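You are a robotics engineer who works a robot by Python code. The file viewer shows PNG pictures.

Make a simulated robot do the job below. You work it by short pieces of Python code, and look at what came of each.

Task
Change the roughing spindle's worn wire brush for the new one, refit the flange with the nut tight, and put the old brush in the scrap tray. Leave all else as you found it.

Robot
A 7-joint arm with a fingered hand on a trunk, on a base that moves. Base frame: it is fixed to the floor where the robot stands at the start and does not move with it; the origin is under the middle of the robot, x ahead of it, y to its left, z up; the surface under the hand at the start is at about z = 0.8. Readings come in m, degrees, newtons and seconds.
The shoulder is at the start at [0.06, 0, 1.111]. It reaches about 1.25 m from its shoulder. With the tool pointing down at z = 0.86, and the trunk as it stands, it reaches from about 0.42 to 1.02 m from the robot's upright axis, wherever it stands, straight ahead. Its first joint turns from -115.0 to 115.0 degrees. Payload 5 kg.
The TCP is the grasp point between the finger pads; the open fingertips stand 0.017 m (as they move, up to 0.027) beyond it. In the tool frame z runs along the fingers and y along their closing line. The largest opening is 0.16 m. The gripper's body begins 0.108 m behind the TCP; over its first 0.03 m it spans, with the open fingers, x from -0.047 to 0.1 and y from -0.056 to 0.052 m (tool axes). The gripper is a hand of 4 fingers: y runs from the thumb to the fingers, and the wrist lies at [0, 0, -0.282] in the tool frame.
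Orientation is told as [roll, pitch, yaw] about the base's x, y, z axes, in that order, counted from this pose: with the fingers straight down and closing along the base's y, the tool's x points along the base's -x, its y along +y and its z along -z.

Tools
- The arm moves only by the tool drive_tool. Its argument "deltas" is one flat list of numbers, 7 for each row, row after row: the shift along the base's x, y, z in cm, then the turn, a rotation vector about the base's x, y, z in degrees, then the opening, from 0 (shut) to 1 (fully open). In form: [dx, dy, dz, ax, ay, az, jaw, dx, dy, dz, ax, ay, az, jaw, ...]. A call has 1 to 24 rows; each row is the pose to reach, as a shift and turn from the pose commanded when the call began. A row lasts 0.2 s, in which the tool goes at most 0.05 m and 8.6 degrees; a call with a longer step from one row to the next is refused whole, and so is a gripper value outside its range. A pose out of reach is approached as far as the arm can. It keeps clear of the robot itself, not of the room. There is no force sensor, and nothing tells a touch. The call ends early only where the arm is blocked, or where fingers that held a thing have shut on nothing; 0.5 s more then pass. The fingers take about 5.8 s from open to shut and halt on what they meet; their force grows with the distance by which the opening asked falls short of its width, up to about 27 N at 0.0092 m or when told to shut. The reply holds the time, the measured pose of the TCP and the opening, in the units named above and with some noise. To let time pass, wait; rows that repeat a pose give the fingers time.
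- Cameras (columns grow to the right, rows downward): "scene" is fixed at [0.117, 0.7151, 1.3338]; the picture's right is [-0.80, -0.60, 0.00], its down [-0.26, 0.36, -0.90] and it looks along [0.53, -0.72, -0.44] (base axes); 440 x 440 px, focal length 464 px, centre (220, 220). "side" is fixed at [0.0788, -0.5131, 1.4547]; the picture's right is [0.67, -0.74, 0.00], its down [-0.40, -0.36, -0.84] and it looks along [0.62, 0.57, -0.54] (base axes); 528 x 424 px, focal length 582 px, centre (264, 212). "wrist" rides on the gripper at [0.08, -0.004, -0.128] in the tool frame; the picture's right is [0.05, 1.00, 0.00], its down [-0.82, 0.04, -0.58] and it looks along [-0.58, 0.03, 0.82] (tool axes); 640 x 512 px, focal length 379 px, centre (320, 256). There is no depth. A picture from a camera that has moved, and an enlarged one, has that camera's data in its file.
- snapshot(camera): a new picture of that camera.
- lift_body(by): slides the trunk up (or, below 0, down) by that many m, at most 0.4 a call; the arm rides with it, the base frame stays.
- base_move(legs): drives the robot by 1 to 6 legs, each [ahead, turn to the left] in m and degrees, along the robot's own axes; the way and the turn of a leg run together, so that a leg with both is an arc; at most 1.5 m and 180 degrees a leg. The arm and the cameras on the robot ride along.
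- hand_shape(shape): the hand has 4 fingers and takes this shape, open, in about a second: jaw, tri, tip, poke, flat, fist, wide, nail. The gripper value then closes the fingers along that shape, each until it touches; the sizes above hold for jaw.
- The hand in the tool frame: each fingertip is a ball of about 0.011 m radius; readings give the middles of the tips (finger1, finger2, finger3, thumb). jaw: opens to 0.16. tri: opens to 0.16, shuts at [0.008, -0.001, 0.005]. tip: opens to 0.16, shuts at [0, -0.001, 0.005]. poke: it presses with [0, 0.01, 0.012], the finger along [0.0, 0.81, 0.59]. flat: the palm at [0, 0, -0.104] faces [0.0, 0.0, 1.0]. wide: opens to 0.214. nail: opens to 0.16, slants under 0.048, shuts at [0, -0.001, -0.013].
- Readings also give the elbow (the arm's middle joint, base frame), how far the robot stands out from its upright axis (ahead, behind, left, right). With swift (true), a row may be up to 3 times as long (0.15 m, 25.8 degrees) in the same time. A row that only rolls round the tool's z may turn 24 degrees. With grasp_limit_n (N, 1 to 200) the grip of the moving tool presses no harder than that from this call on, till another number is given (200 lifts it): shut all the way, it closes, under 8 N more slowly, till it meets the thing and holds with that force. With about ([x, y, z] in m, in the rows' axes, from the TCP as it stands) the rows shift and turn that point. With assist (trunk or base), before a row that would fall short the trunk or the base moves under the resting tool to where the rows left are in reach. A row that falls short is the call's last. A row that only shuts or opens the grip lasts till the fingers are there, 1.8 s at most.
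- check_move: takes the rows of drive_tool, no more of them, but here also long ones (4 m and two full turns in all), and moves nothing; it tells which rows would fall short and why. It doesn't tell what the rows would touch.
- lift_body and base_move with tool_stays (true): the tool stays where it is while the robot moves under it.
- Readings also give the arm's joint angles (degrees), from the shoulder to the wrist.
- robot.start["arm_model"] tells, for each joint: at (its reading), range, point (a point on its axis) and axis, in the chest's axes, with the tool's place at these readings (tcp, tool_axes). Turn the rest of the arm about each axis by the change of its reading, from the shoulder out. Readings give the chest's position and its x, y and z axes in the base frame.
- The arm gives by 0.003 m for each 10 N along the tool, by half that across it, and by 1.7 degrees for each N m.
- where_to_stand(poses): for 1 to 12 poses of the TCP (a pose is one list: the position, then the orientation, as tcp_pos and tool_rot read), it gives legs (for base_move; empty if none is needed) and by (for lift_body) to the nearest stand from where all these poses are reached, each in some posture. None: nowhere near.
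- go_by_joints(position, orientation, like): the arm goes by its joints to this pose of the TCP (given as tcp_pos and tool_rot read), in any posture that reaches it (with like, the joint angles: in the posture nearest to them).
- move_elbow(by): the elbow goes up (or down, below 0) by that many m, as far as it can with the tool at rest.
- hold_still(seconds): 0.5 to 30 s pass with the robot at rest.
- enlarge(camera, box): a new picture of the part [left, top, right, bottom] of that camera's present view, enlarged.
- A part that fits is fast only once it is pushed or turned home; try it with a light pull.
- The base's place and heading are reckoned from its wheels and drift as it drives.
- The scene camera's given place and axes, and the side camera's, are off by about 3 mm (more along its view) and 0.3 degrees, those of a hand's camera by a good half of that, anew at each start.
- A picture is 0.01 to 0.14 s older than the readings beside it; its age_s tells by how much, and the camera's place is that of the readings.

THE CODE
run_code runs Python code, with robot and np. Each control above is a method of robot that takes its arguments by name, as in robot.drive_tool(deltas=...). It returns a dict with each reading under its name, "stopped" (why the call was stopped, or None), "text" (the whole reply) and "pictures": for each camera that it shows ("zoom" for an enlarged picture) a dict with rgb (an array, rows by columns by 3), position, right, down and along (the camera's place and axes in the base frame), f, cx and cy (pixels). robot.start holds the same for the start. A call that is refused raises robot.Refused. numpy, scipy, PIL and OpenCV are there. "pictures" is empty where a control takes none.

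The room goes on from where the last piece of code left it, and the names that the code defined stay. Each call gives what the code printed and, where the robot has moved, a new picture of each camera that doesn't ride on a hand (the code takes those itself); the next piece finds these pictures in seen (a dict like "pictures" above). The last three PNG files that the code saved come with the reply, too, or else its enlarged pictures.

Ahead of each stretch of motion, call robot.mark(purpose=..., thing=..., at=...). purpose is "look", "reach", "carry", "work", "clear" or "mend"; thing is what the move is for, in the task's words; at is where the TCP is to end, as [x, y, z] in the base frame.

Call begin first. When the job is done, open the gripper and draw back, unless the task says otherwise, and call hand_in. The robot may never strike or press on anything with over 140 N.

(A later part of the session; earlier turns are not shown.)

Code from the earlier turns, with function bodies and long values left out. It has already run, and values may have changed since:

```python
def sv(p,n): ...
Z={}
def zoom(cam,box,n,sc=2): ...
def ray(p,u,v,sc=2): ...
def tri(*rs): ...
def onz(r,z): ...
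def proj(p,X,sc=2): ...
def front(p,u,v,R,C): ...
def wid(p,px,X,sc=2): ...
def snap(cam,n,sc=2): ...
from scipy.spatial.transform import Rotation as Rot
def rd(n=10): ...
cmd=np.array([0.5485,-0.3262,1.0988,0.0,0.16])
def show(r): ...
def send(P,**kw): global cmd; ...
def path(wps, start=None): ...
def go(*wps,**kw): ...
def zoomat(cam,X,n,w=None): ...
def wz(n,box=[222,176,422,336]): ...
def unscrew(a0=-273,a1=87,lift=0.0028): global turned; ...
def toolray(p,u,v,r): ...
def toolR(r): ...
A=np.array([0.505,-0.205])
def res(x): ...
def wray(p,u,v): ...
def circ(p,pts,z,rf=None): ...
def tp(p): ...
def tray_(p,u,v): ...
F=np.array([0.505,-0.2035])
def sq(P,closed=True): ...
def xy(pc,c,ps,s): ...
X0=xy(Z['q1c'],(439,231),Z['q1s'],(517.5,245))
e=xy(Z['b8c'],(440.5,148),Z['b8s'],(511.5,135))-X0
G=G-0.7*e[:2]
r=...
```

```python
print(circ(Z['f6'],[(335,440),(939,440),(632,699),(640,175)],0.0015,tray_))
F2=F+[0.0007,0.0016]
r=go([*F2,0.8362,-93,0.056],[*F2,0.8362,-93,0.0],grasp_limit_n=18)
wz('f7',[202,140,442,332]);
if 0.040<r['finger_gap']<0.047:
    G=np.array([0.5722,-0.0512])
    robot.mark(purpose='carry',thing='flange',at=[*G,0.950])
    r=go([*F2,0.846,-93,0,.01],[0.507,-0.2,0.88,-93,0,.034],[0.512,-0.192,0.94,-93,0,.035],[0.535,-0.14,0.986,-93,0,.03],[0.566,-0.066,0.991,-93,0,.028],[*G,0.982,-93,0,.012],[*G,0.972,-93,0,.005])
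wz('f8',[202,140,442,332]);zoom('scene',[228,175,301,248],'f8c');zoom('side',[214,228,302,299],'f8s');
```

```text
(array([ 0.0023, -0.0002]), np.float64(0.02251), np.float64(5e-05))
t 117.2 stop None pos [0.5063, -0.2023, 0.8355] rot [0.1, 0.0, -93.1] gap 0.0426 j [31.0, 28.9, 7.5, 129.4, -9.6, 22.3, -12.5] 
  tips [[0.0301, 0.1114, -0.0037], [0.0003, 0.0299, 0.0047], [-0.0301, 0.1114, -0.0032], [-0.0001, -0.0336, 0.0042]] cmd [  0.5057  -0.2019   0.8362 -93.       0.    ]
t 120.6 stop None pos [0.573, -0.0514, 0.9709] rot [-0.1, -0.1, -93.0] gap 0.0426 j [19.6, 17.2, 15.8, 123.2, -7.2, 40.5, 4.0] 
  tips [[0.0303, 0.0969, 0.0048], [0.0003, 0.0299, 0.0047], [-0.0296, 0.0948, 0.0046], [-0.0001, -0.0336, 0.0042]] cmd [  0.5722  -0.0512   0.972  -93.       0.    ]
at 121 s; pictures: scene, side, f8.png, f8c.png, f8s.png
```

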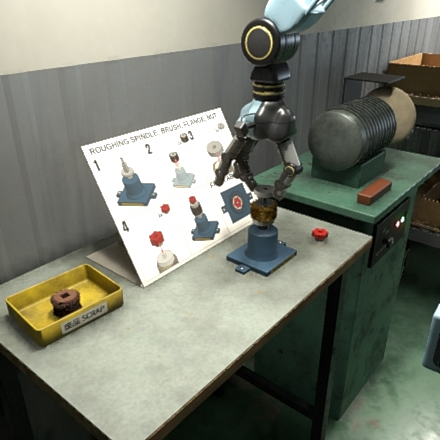

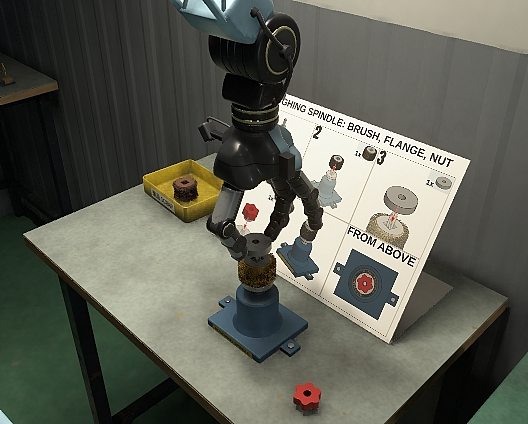

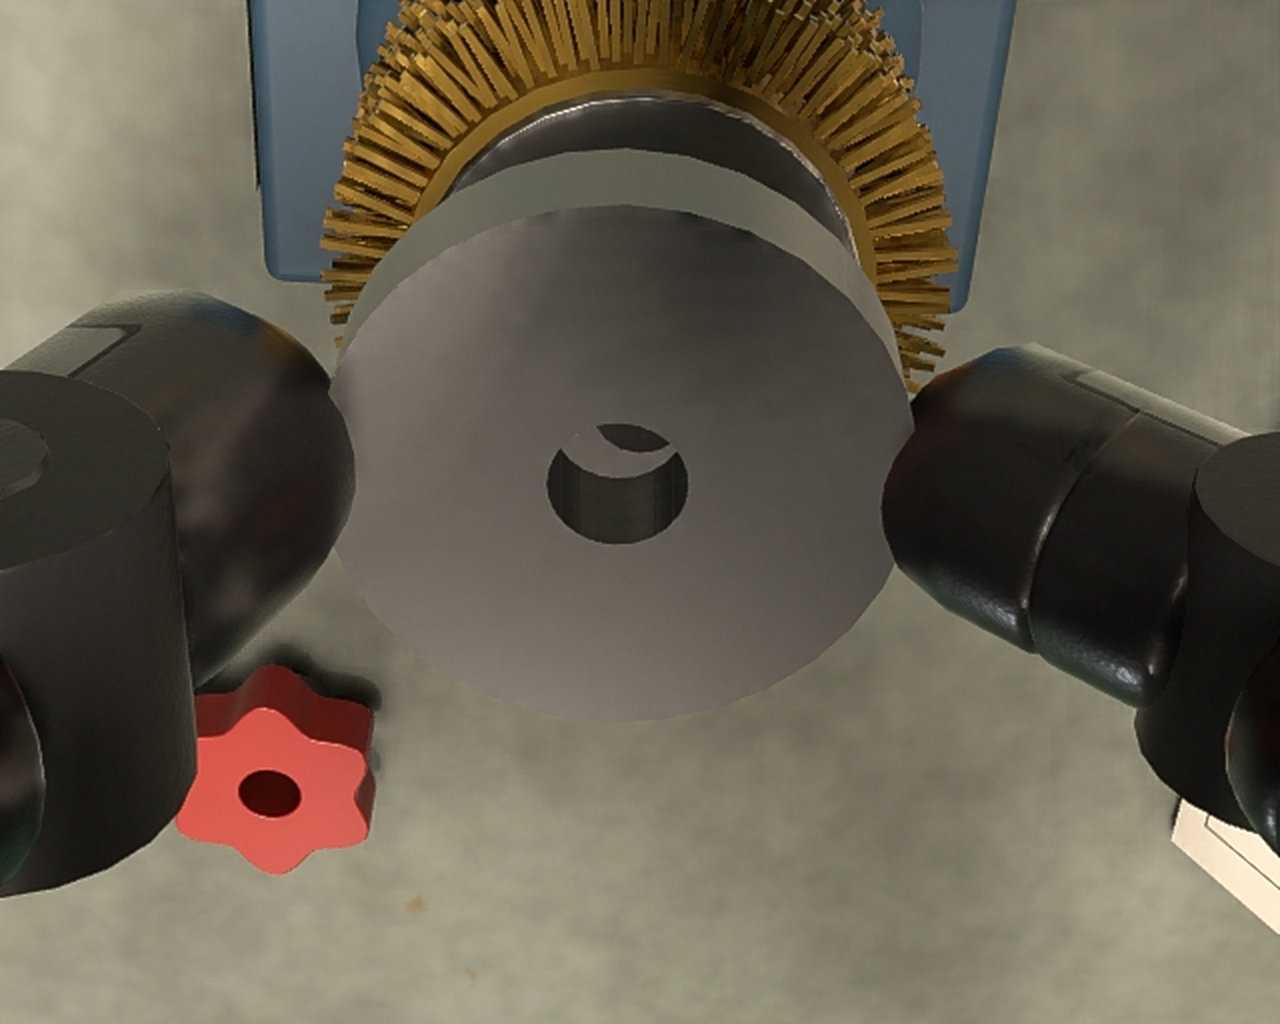

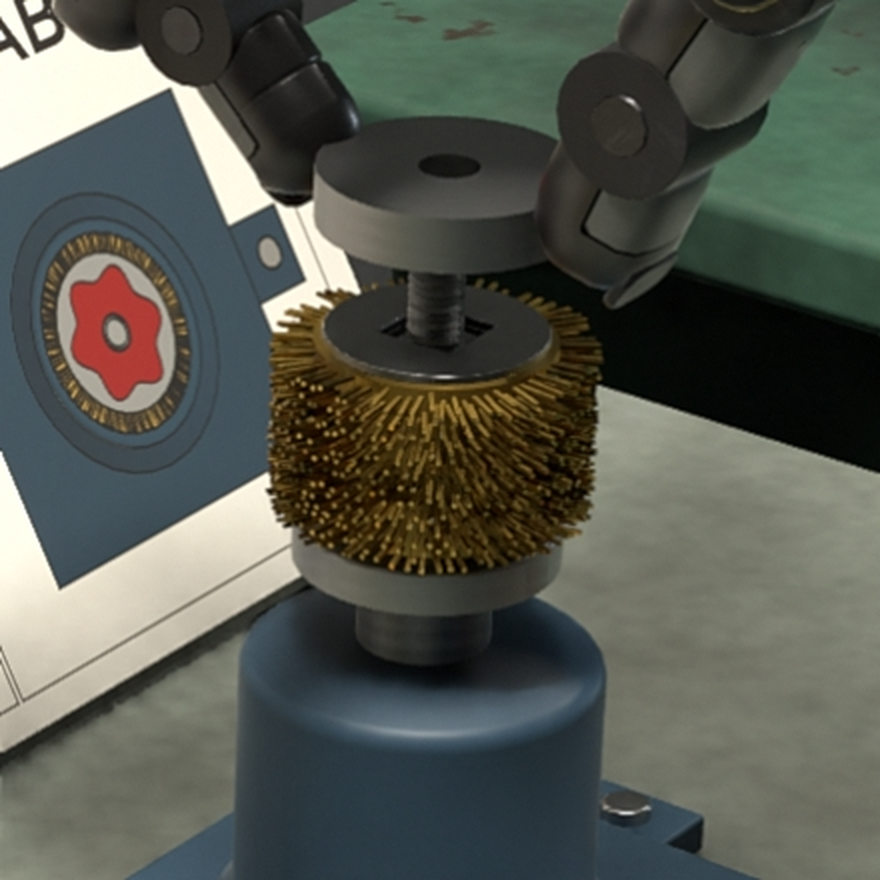

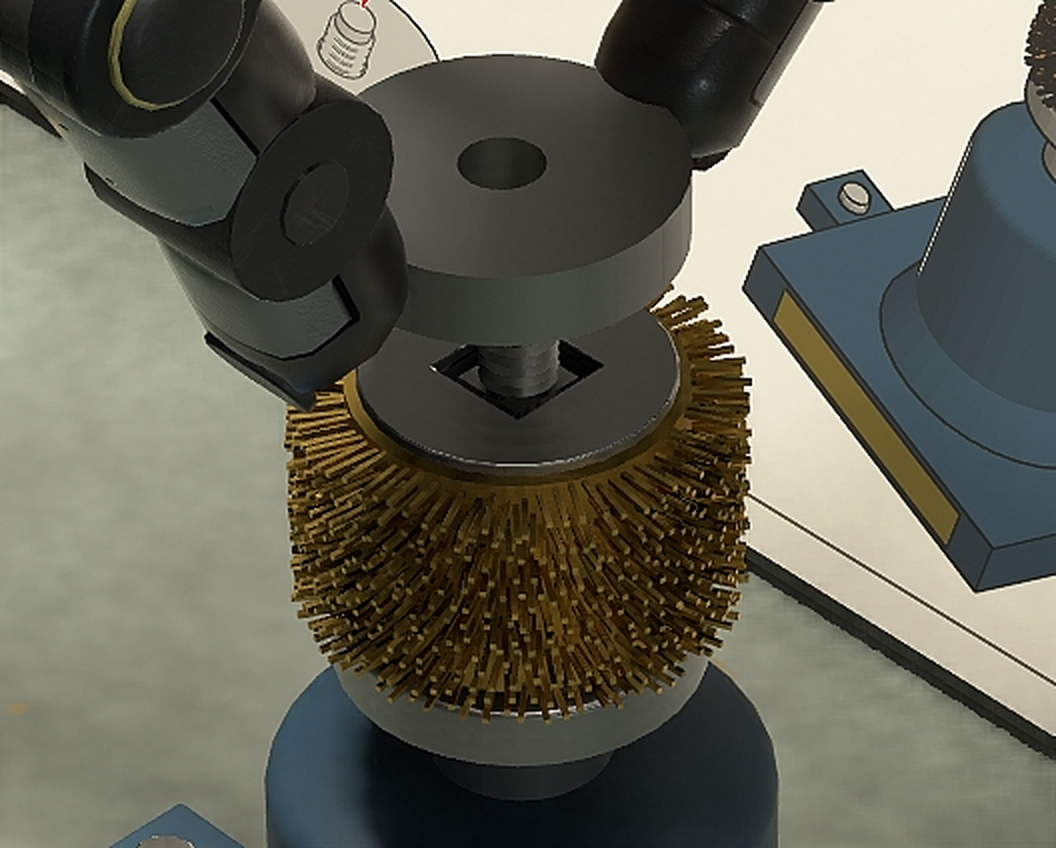

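```python
e=xy(Z['f8c'],(449,166),Z['f8s'],(502,163))-X0; print(e)
G=G-e[:2]
r=go([*G,0.9705,-93,0])
zoom('scene',[228,175,301,248],'f9c');zoom('side',[214,228,302,299],'f9s');
```

```text
[-0.0018  0.0007  0.0127]
t 121.1 stop None pos [0.5735, -0.0509, 0.9697] rot [-0.1, -0.1, -93.0] gap 0.0426 j [19.6, 17.5, 15.8, 123.0, -7.2, 40.4, 4.0] 
  tips [[0.0303, 0.0969, 0.0048], [0.0003, 0.0299, 0.0047], [-0.0296, 0.0948, 0.0046], [-0.0001, -0.0336, 0.0042]] cmd [  0.574   -0.0519   0.9705 -93.       0.    ]
at 121 s; pictures: scene, side, f9c.png, f9s.png
```

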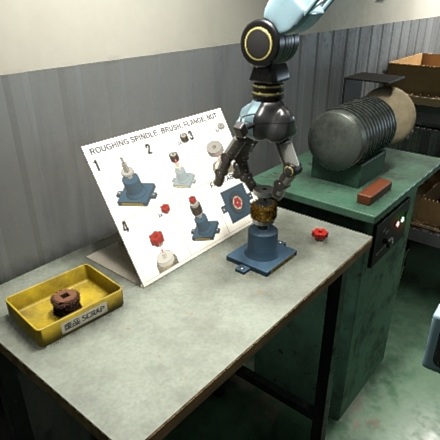

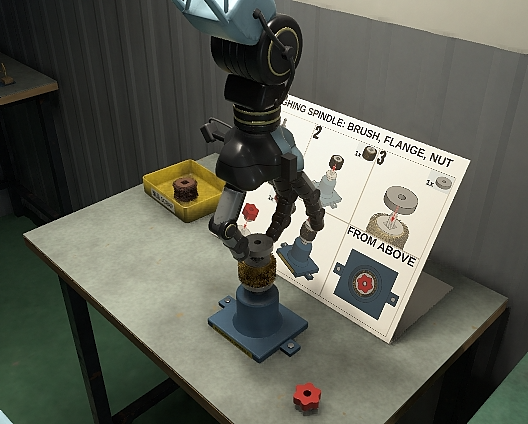

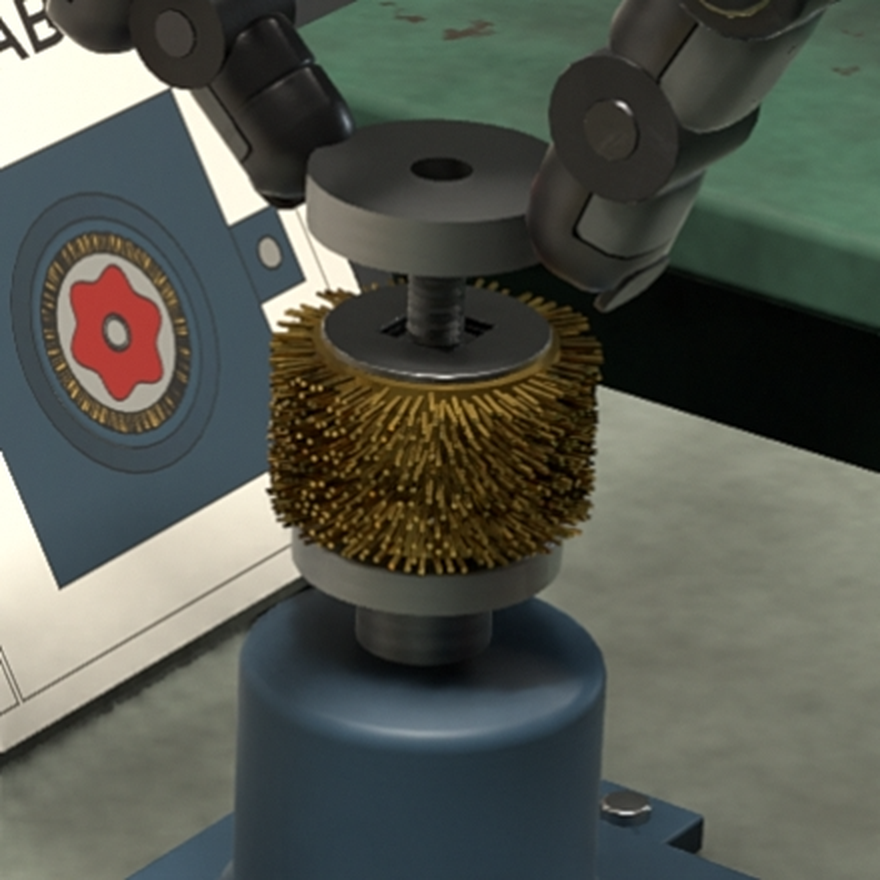

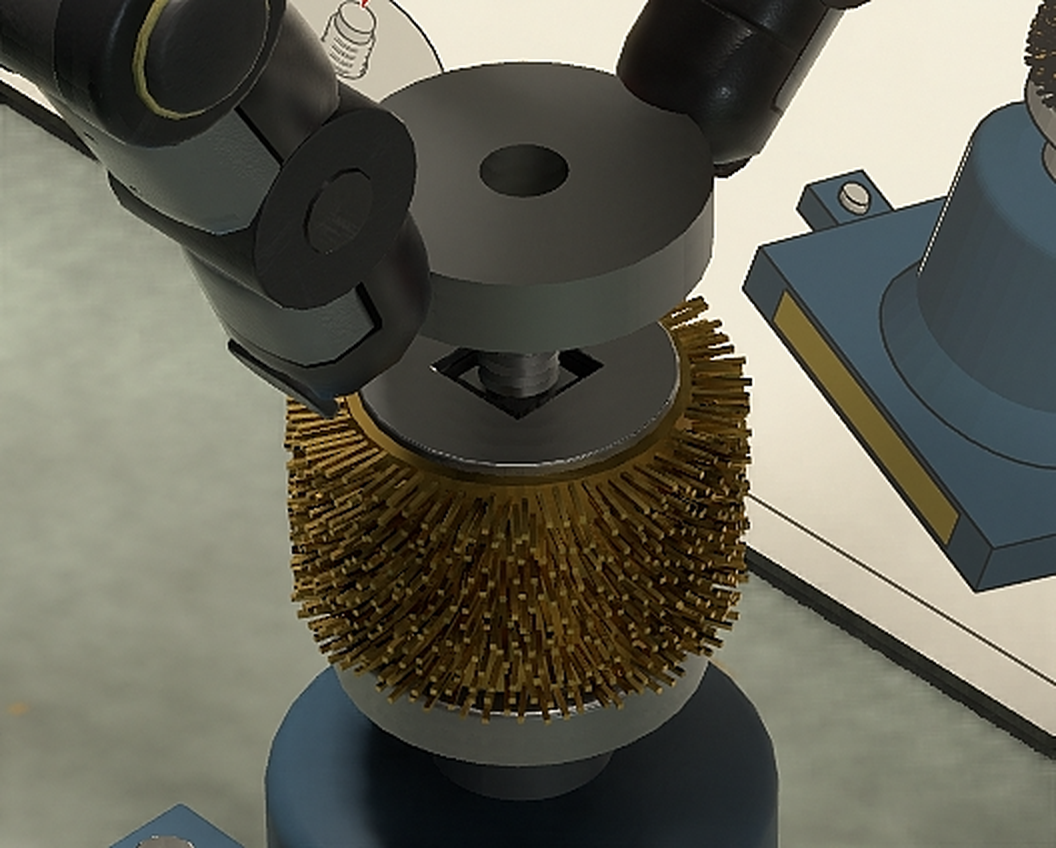

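```python
e=xy(Z['f9c'],(442,169),Z['f9s'],(524.5,170))-X0; print(e)
G=G-0.7*e[:2]
r=go([*G,0.9695,-93,0],[*G,0.963,-93,0,.0022])
if r['tcp_pos'][2]<0.9645 and not r['stopped']:
    r=go([*G,0.9495,-93,0,.0035])
wz('f10',[202,140,442,332]);zoom('scene',[228,175,301,248],'f10c');zoom('side',[214,228,302,299],'f10s');
```

```text
[ 0.0005 -0.0008  0.0112]
t 122.1 stop None pos [0.5736, -0.052, 0.9617] rot [0.0, -0.1, -93.0] gap 0.0426 j [19.4, 18.1, 15.6, 123.2, -7.5, 39.5, 4.3] 
  tips [[0.0303, 0.0969, 0.0048], [0.0003, 0.0299, 0.0047], [-0.0296, 0.0948, 0.0046], [-0.0001, -0.0336, 0.0042]] cmd [  0.5737  -0.0514   0.963  -93.       0.    ]
t 123.1 stop None pos [0.5746, -0.052, 0.95] rot [0.1, -0.1, -93.0] gap 0.0427 j [19.0, 19.2, 15.2, 123.6, -8.0, 38.1, 4.7] 
  tips [[0.0303, 0.0969, 0.0048], [-0.0001, 0.0295, 0.0048], [-0.0296, 0.0948, 0.0046], [-0.0001, -0.0336, 0.0042]] cmd [  0.5737  -0.0514   0.9495 -93.       0.    ]
at 123 s; pictures: scene, side, f10.png, f10c.png, f10s.png
```

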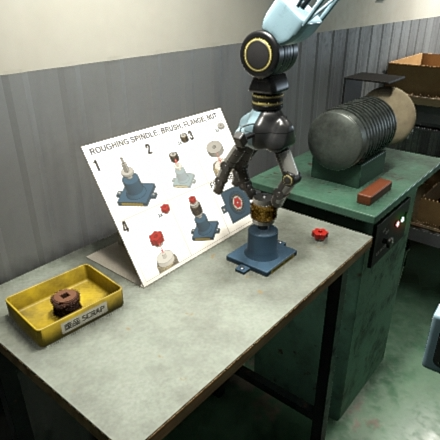

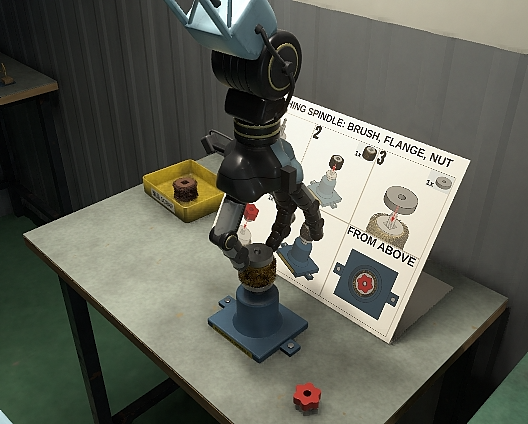

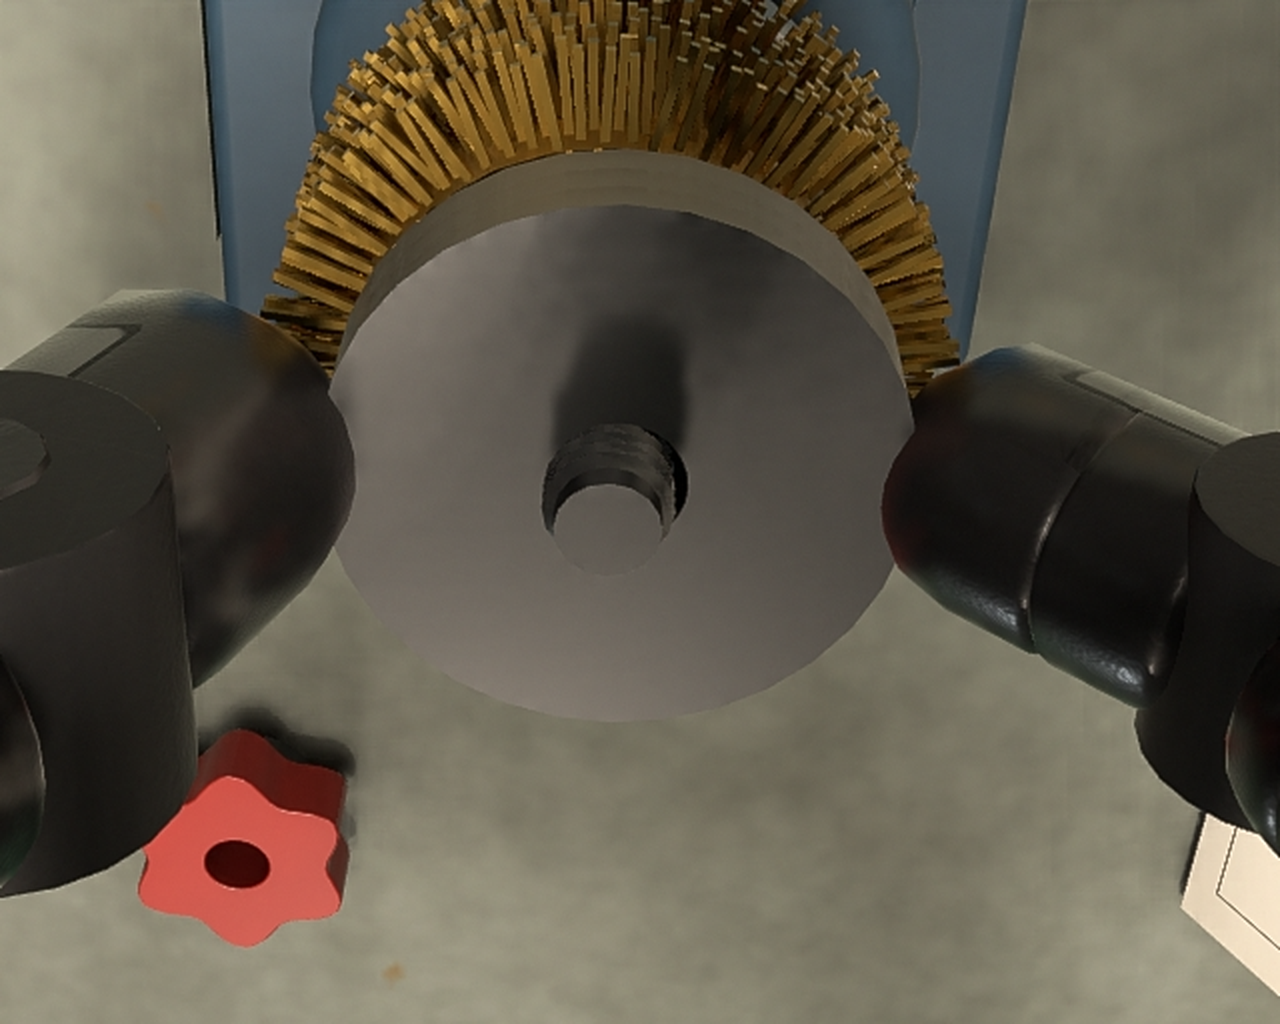

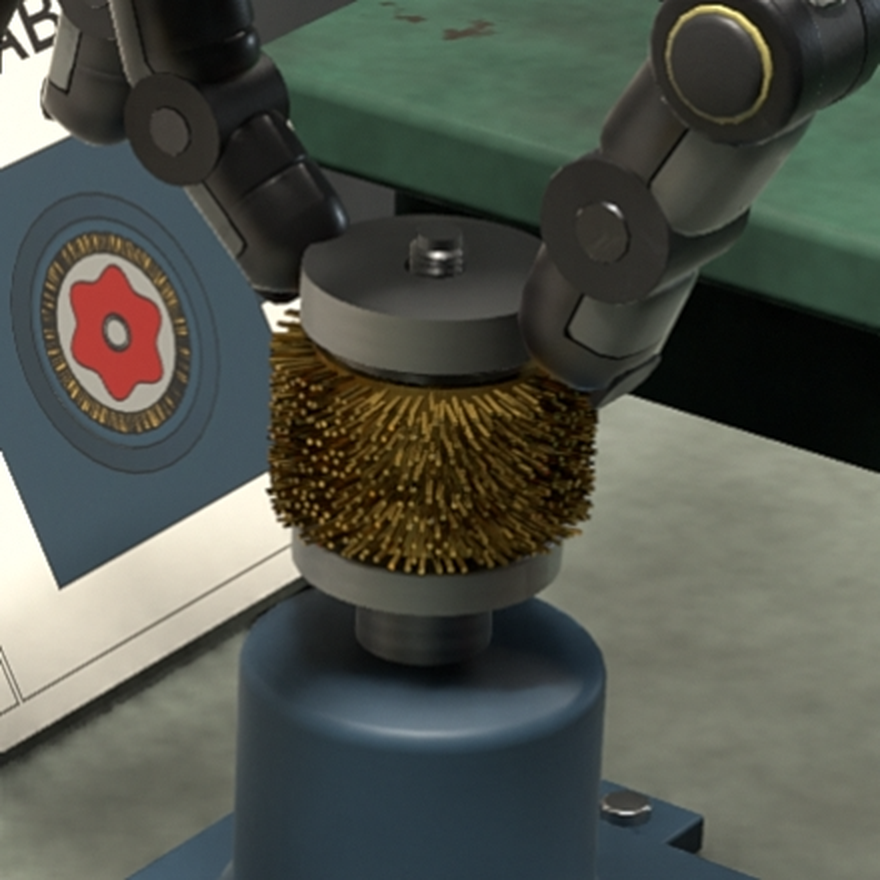

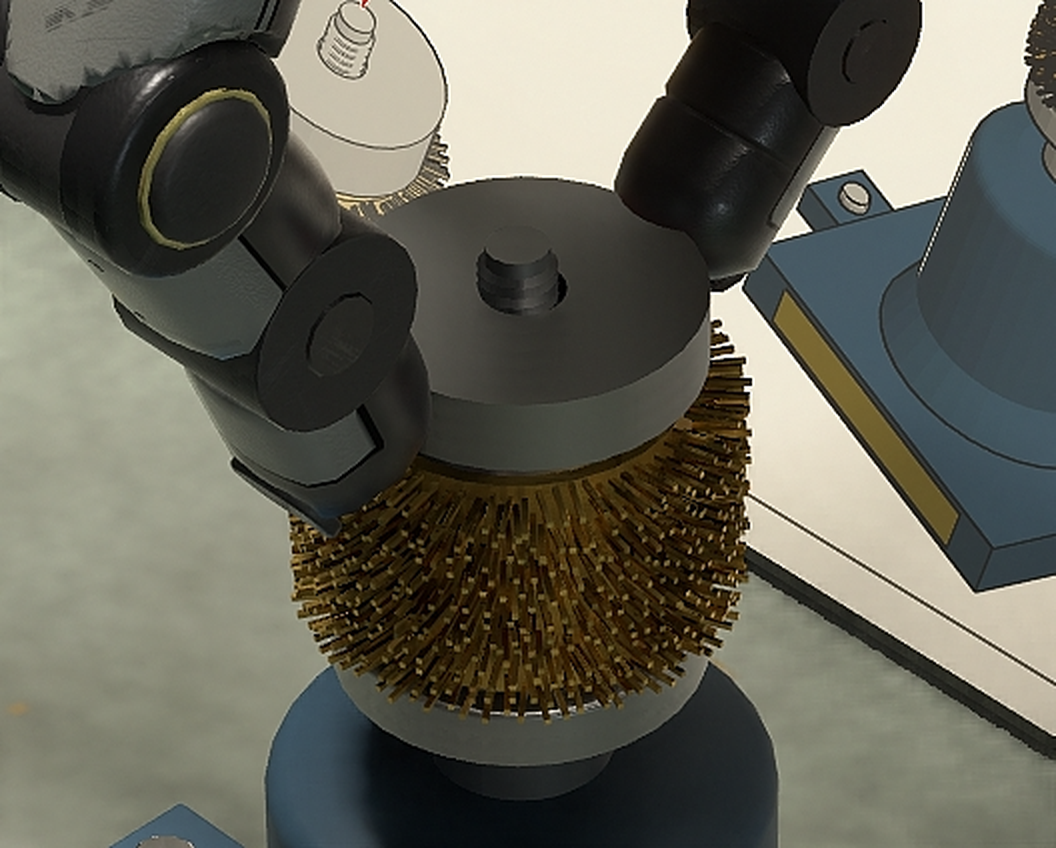

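```python
robot.mark(purpose='clear',thing='flange',at=[*G,0.985])
r=go([*G,0.9495,-93,0.058],[*G,0.985,-93,0.060,.018])
zoom('scene',[228,175,301,248],'f11c');zoom('side',[214,228,302,299],'f11s');zoomat('side',[*A,0.815],'n13s');
```

```text
t 125.2 stop None pos [0.5741, -0.0512, 0.9849] rot [0.0, -0.1, -93.0] gap 0.0603 j [19.6, 16.0, 15.8, 122.5, -6.4, 42.2, 3.4] 
  tips [[0.03, 0.1231, -0.013], [-0.0001, 0.0401, 0.0063], [-0.03, 0.1213, -0.012], [-0.0006, -0.0435, 0.004]] cmd [  0.5737  -0.0514   0.985  -93.       0.06  ]
at 125 s; pictures: scene, side, f11c.png, f11s.png, n13s.png
```

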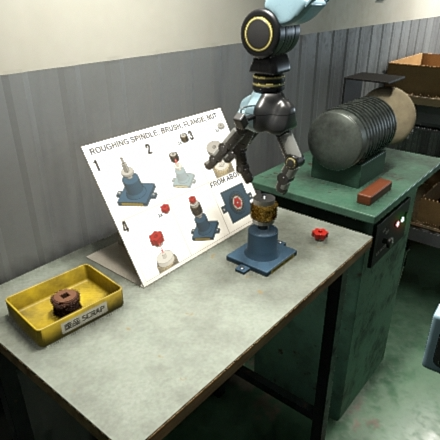

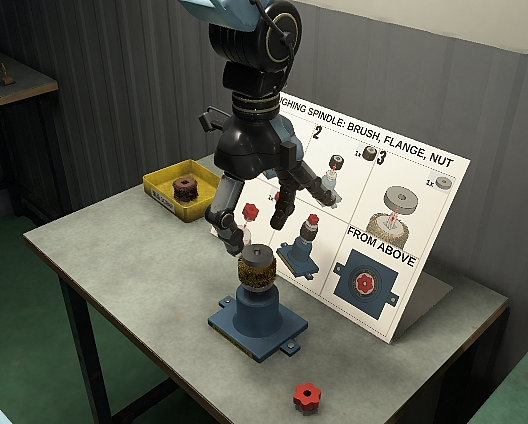

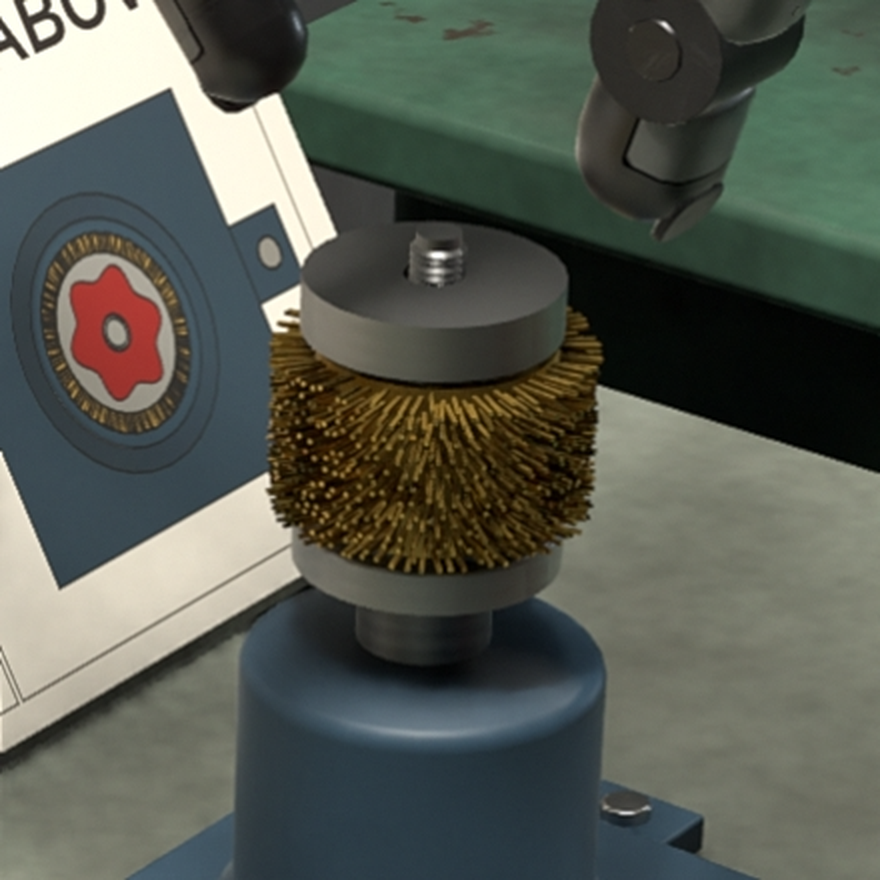

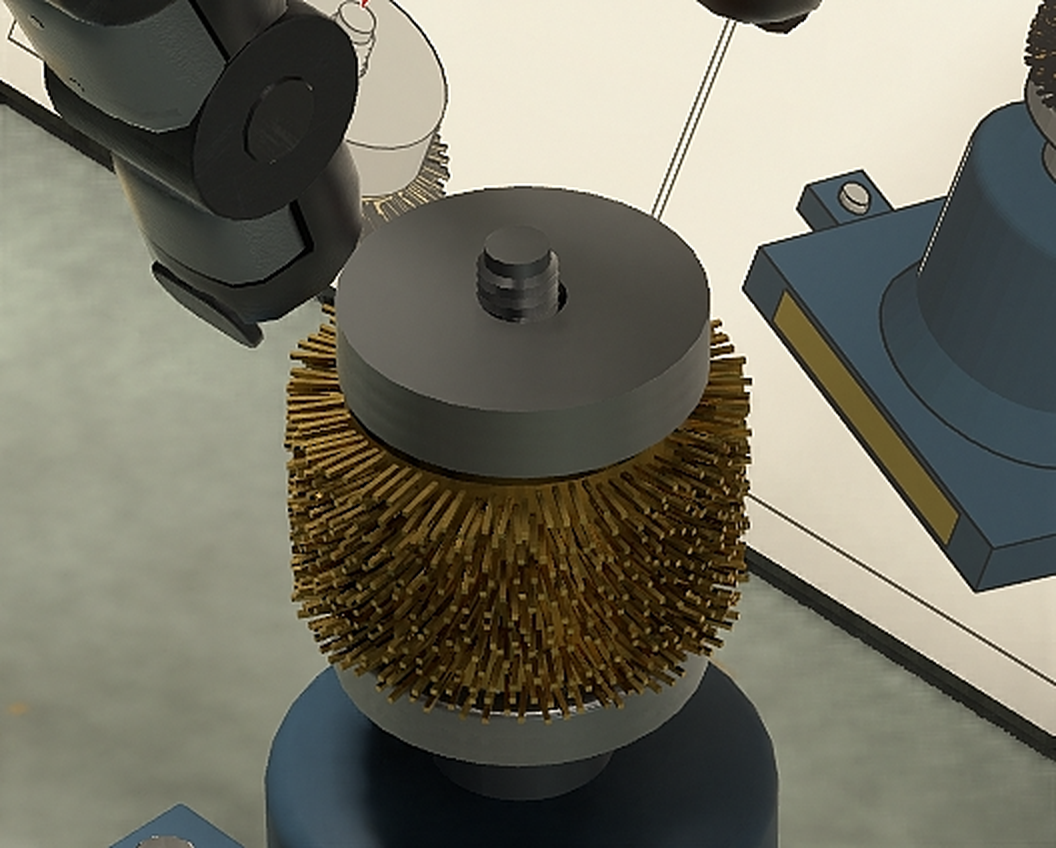

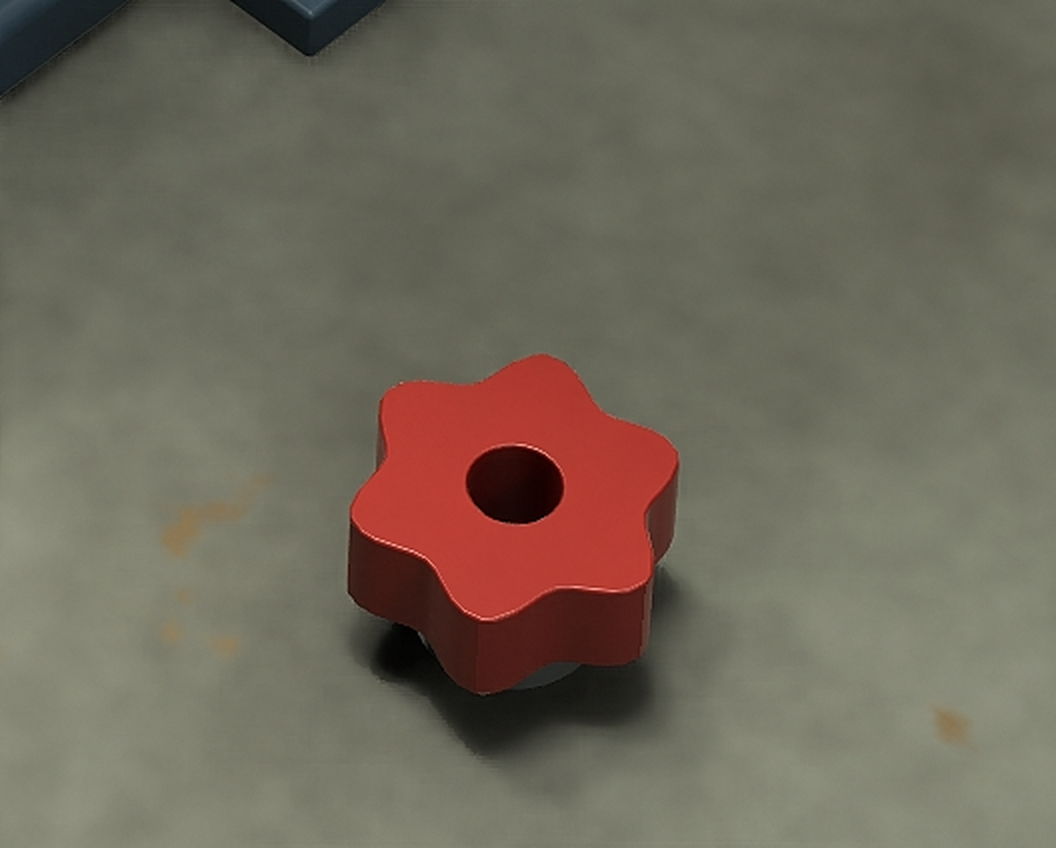

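```python
P=np.array([onz(ray(Z['n13s'],*c),0.828) for c in [(473,384),(603,411),(645,517),(558,588),(425,560),(386,456)]]); d=P-P.mean(0); print(((np.degrees(np.arctan2(d[:,1],d[:,0]))+30)%60-30).mean())
A2=np.array([0.5047,-0.2025])
robot.mark(purpose='reach',thing='nut',at=[*A2,0.8235])
r=go([0.545,-0.12,0.995,-35,0.056],[0.512,-0.19,0.985,10,0.052],[*A2,0.93,27,0.05,.03],[*A2,0.86,27,0.05,.03],[*A2,0.845,27,0.05,.015])
wz('n14',[222,120,422,280]);
```

```text
-3.2537366967639927
t 129.7 stop None pos [0.5052, -0.2028, 0.8461] rot [0.0, 0.0, 27.0] gap 0.0507 j [45.5, 29.8, 24.4, 129.3, -28.3, 25.9, -115.1] 
  tips [[0.03, 0.1231, -0.013], [0.0008, 0.0362, 0.0059], [-0.0301, 0.1211, -0.0129], [0.0001, -0.0367, 0.004]] cmd [ 0.5047 -0.2025  0.845  27.      0.05  ]
at 130 s; pictures: scene, side, n14.png
```

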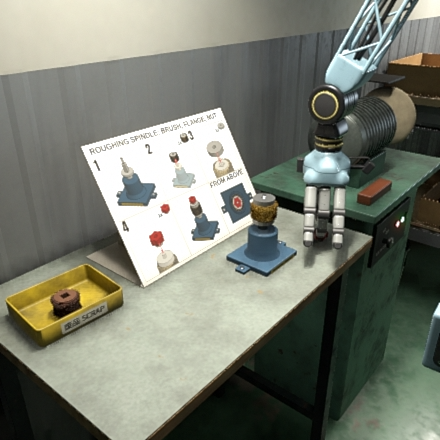

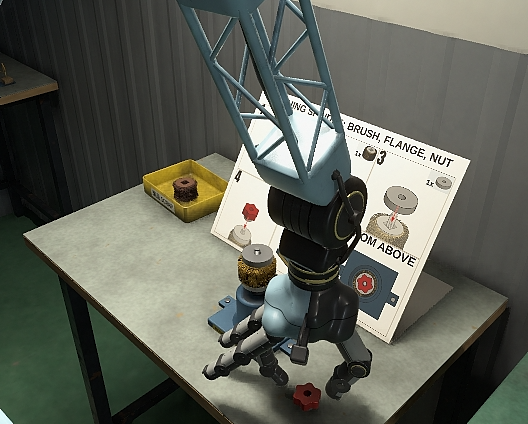

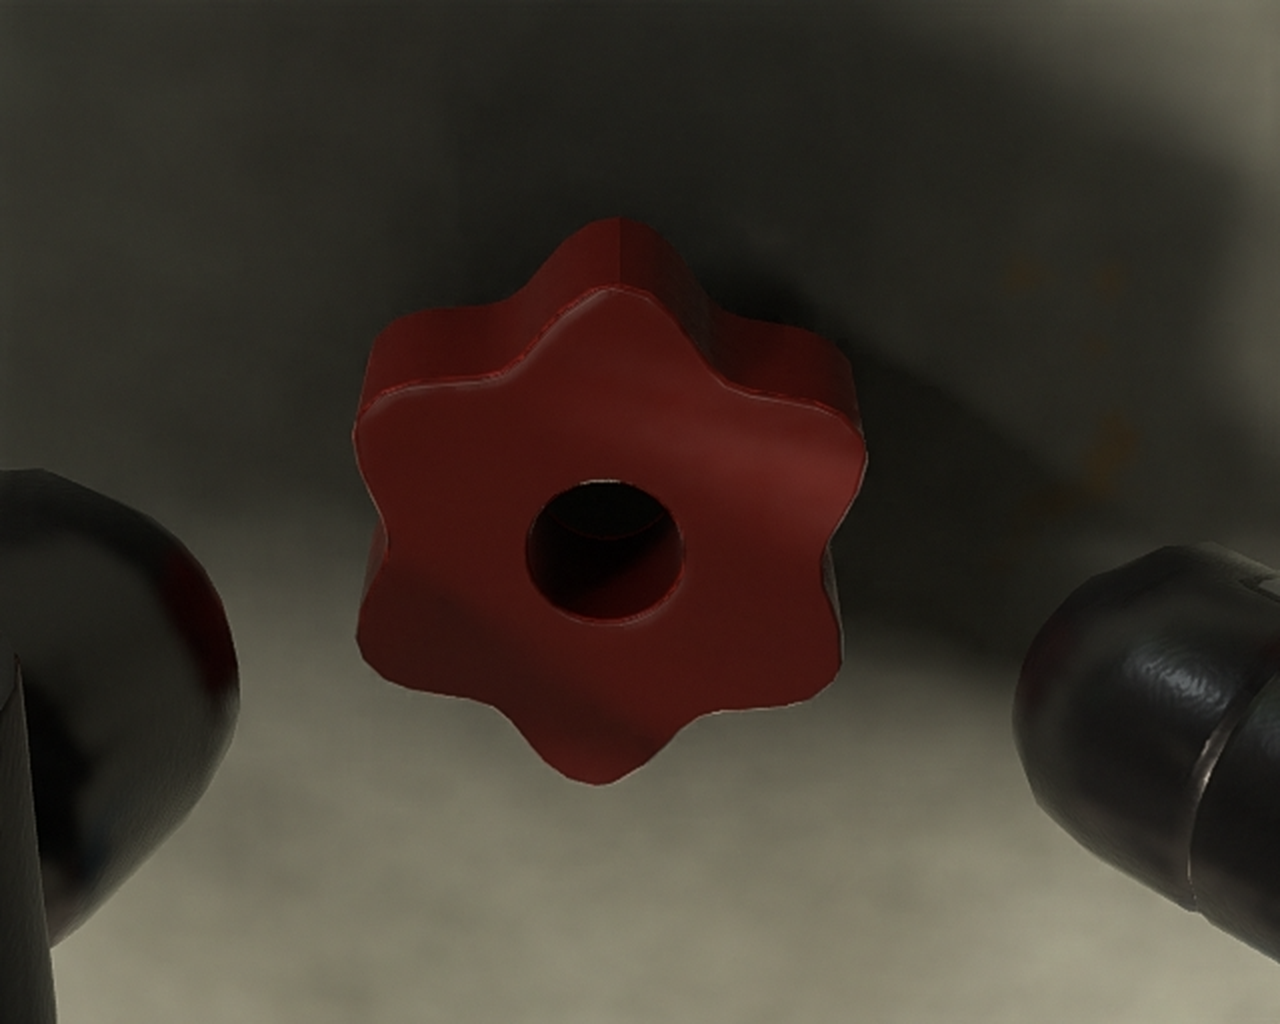

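```python
def Rt(y): return Rot.from_euler('z',y,degrees=True).as_matrix()@np.diag([-1,1,-1])
q=onz(tray_(Z['n14'],605,553),0.0203); print(q)
P=np.array([onz(tray_(Z['n14'],*c),0.0203) for c in [(510,368),(726,382),(822,563),(700,717),(495,708),(387,540)]]); print(P.mean(0),np.linalg.norm(P-P.mean(0),axis=1).mean())
d=Rt(27)@(q-[0,-0.0007,0.0203]); print(d); assert np.linalg.norm(d)<0.005
A2=A2+d[:2]
r=go([*A2,0.828,27,0.047,.009],[*A2,0.8235,27,0.045,.005])
wz('n15',[222,160,422,320]);
```

```text
[ 0.0011 -0.0022  0.0203]
[ 0.0012 -0.0021  0.0203] 0.014919246910858658
[-0.0003 -0.0018 -0.    ]
t 130.8 stop None pos [0.5056, -0.2046, 0.8242] rot [0.0, 0.0, 27.0] gap 0.0442 j [43.8, 32.0, 22.1, 129.4, -30.4, 23.4, -113.5] 
  tips [[0.0293, 0.1219, -0.0124], [-0.0001, 0.0321, 0.0058], [-0.0296, 0.1224, -0.0125], [-0.0007, -0.0354, 0.0042]] cmd [ 0.5044 -0.2043  0.8235 27.      0.045 ]
at 131 s; pictures: scene, side, n15.png
```

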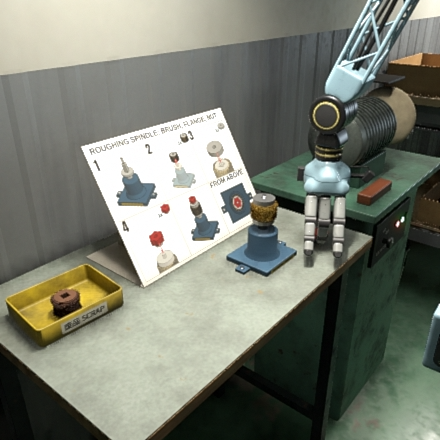

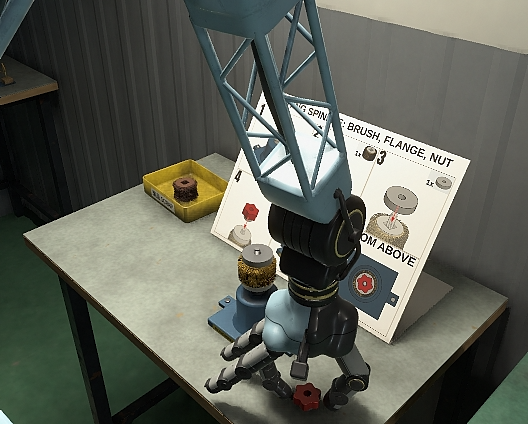

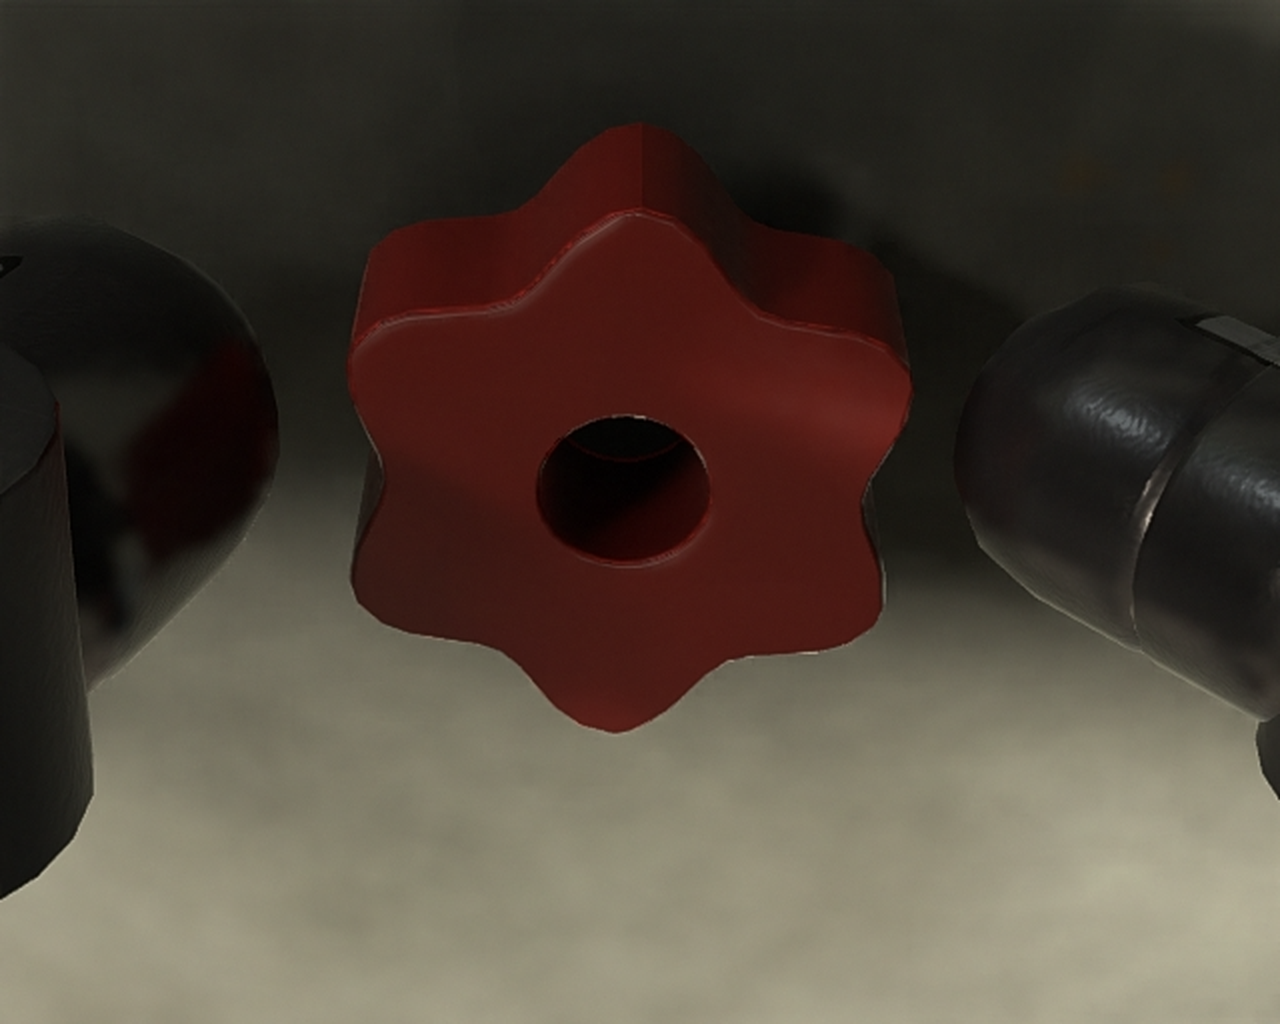

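```python
print(onz(tray_(Z['n15'],624,491),-0.001))
r=go([*A2,0.8235,27,0.0],grasp_limit_n=200)
if 0.026<r['finger_gap']<0.031:
    G=np.array([0.5715,-0.0513])
    robot.mark(purpose='carry',thing='nut',at=[*G,0.975])
    r=go([*A2,0.835,27,0,.012],[0.505,-0.202,0.88,38,0,.03],[0.512,-0.192,0.95,55,0,.035],[0.535,-0.14,0.995,74,0,.03],[0.566,-0.066,1.0,87,0,.028],[*G,0.991,87,0,.012],[*G,0.981,87,0,.005])
wz('n16',[222,160,422,320]);zoom('scene',[228,175,301,248],'n16c');zoom('side',[214,222,302,293],'n16s');
```

```text
[-0.0011 -0.0008 -0.001 ]
t 132.3 stop None pos [0.5056, -0.2046, 0.8241] rot [0.0, 0.0, 27.0] gap 0.0282 j [43.8, 32.0, 22.1, 129.4, -30.4, 23.3, -113.5] 
  tips [[0.0294, 0.1109, -0.0042], [0.0002, 0.024, 0.0056], [-0.0304, 0.107, -0.0009], [0.0002, -0.0265, 0.0038]] cmd [ 0.5044 -0.2043  0.8235 27.      0.    ]
t 135.9 stop None pos [0.5706, -0.0514, 0.9794] rot [0.0, 0.2, 87.2] gap 0.0282 j [50.5, 23.8, 53.0, 123.0, -27.1, 45.5, -157.4] 
  tips [[0.0299, 0.0951, 0.0036], [0.0002, 0.024, 0.0056], [-0.0303, 0.1083, -0.0009], [0.0002, -0.0265, 0.0038]] cmd [ 0.5715 -0.0513  0.981  87.      0.    ]
at 136 s; pictures: scene, side, n16.png, n16c.png, n16s.png
```

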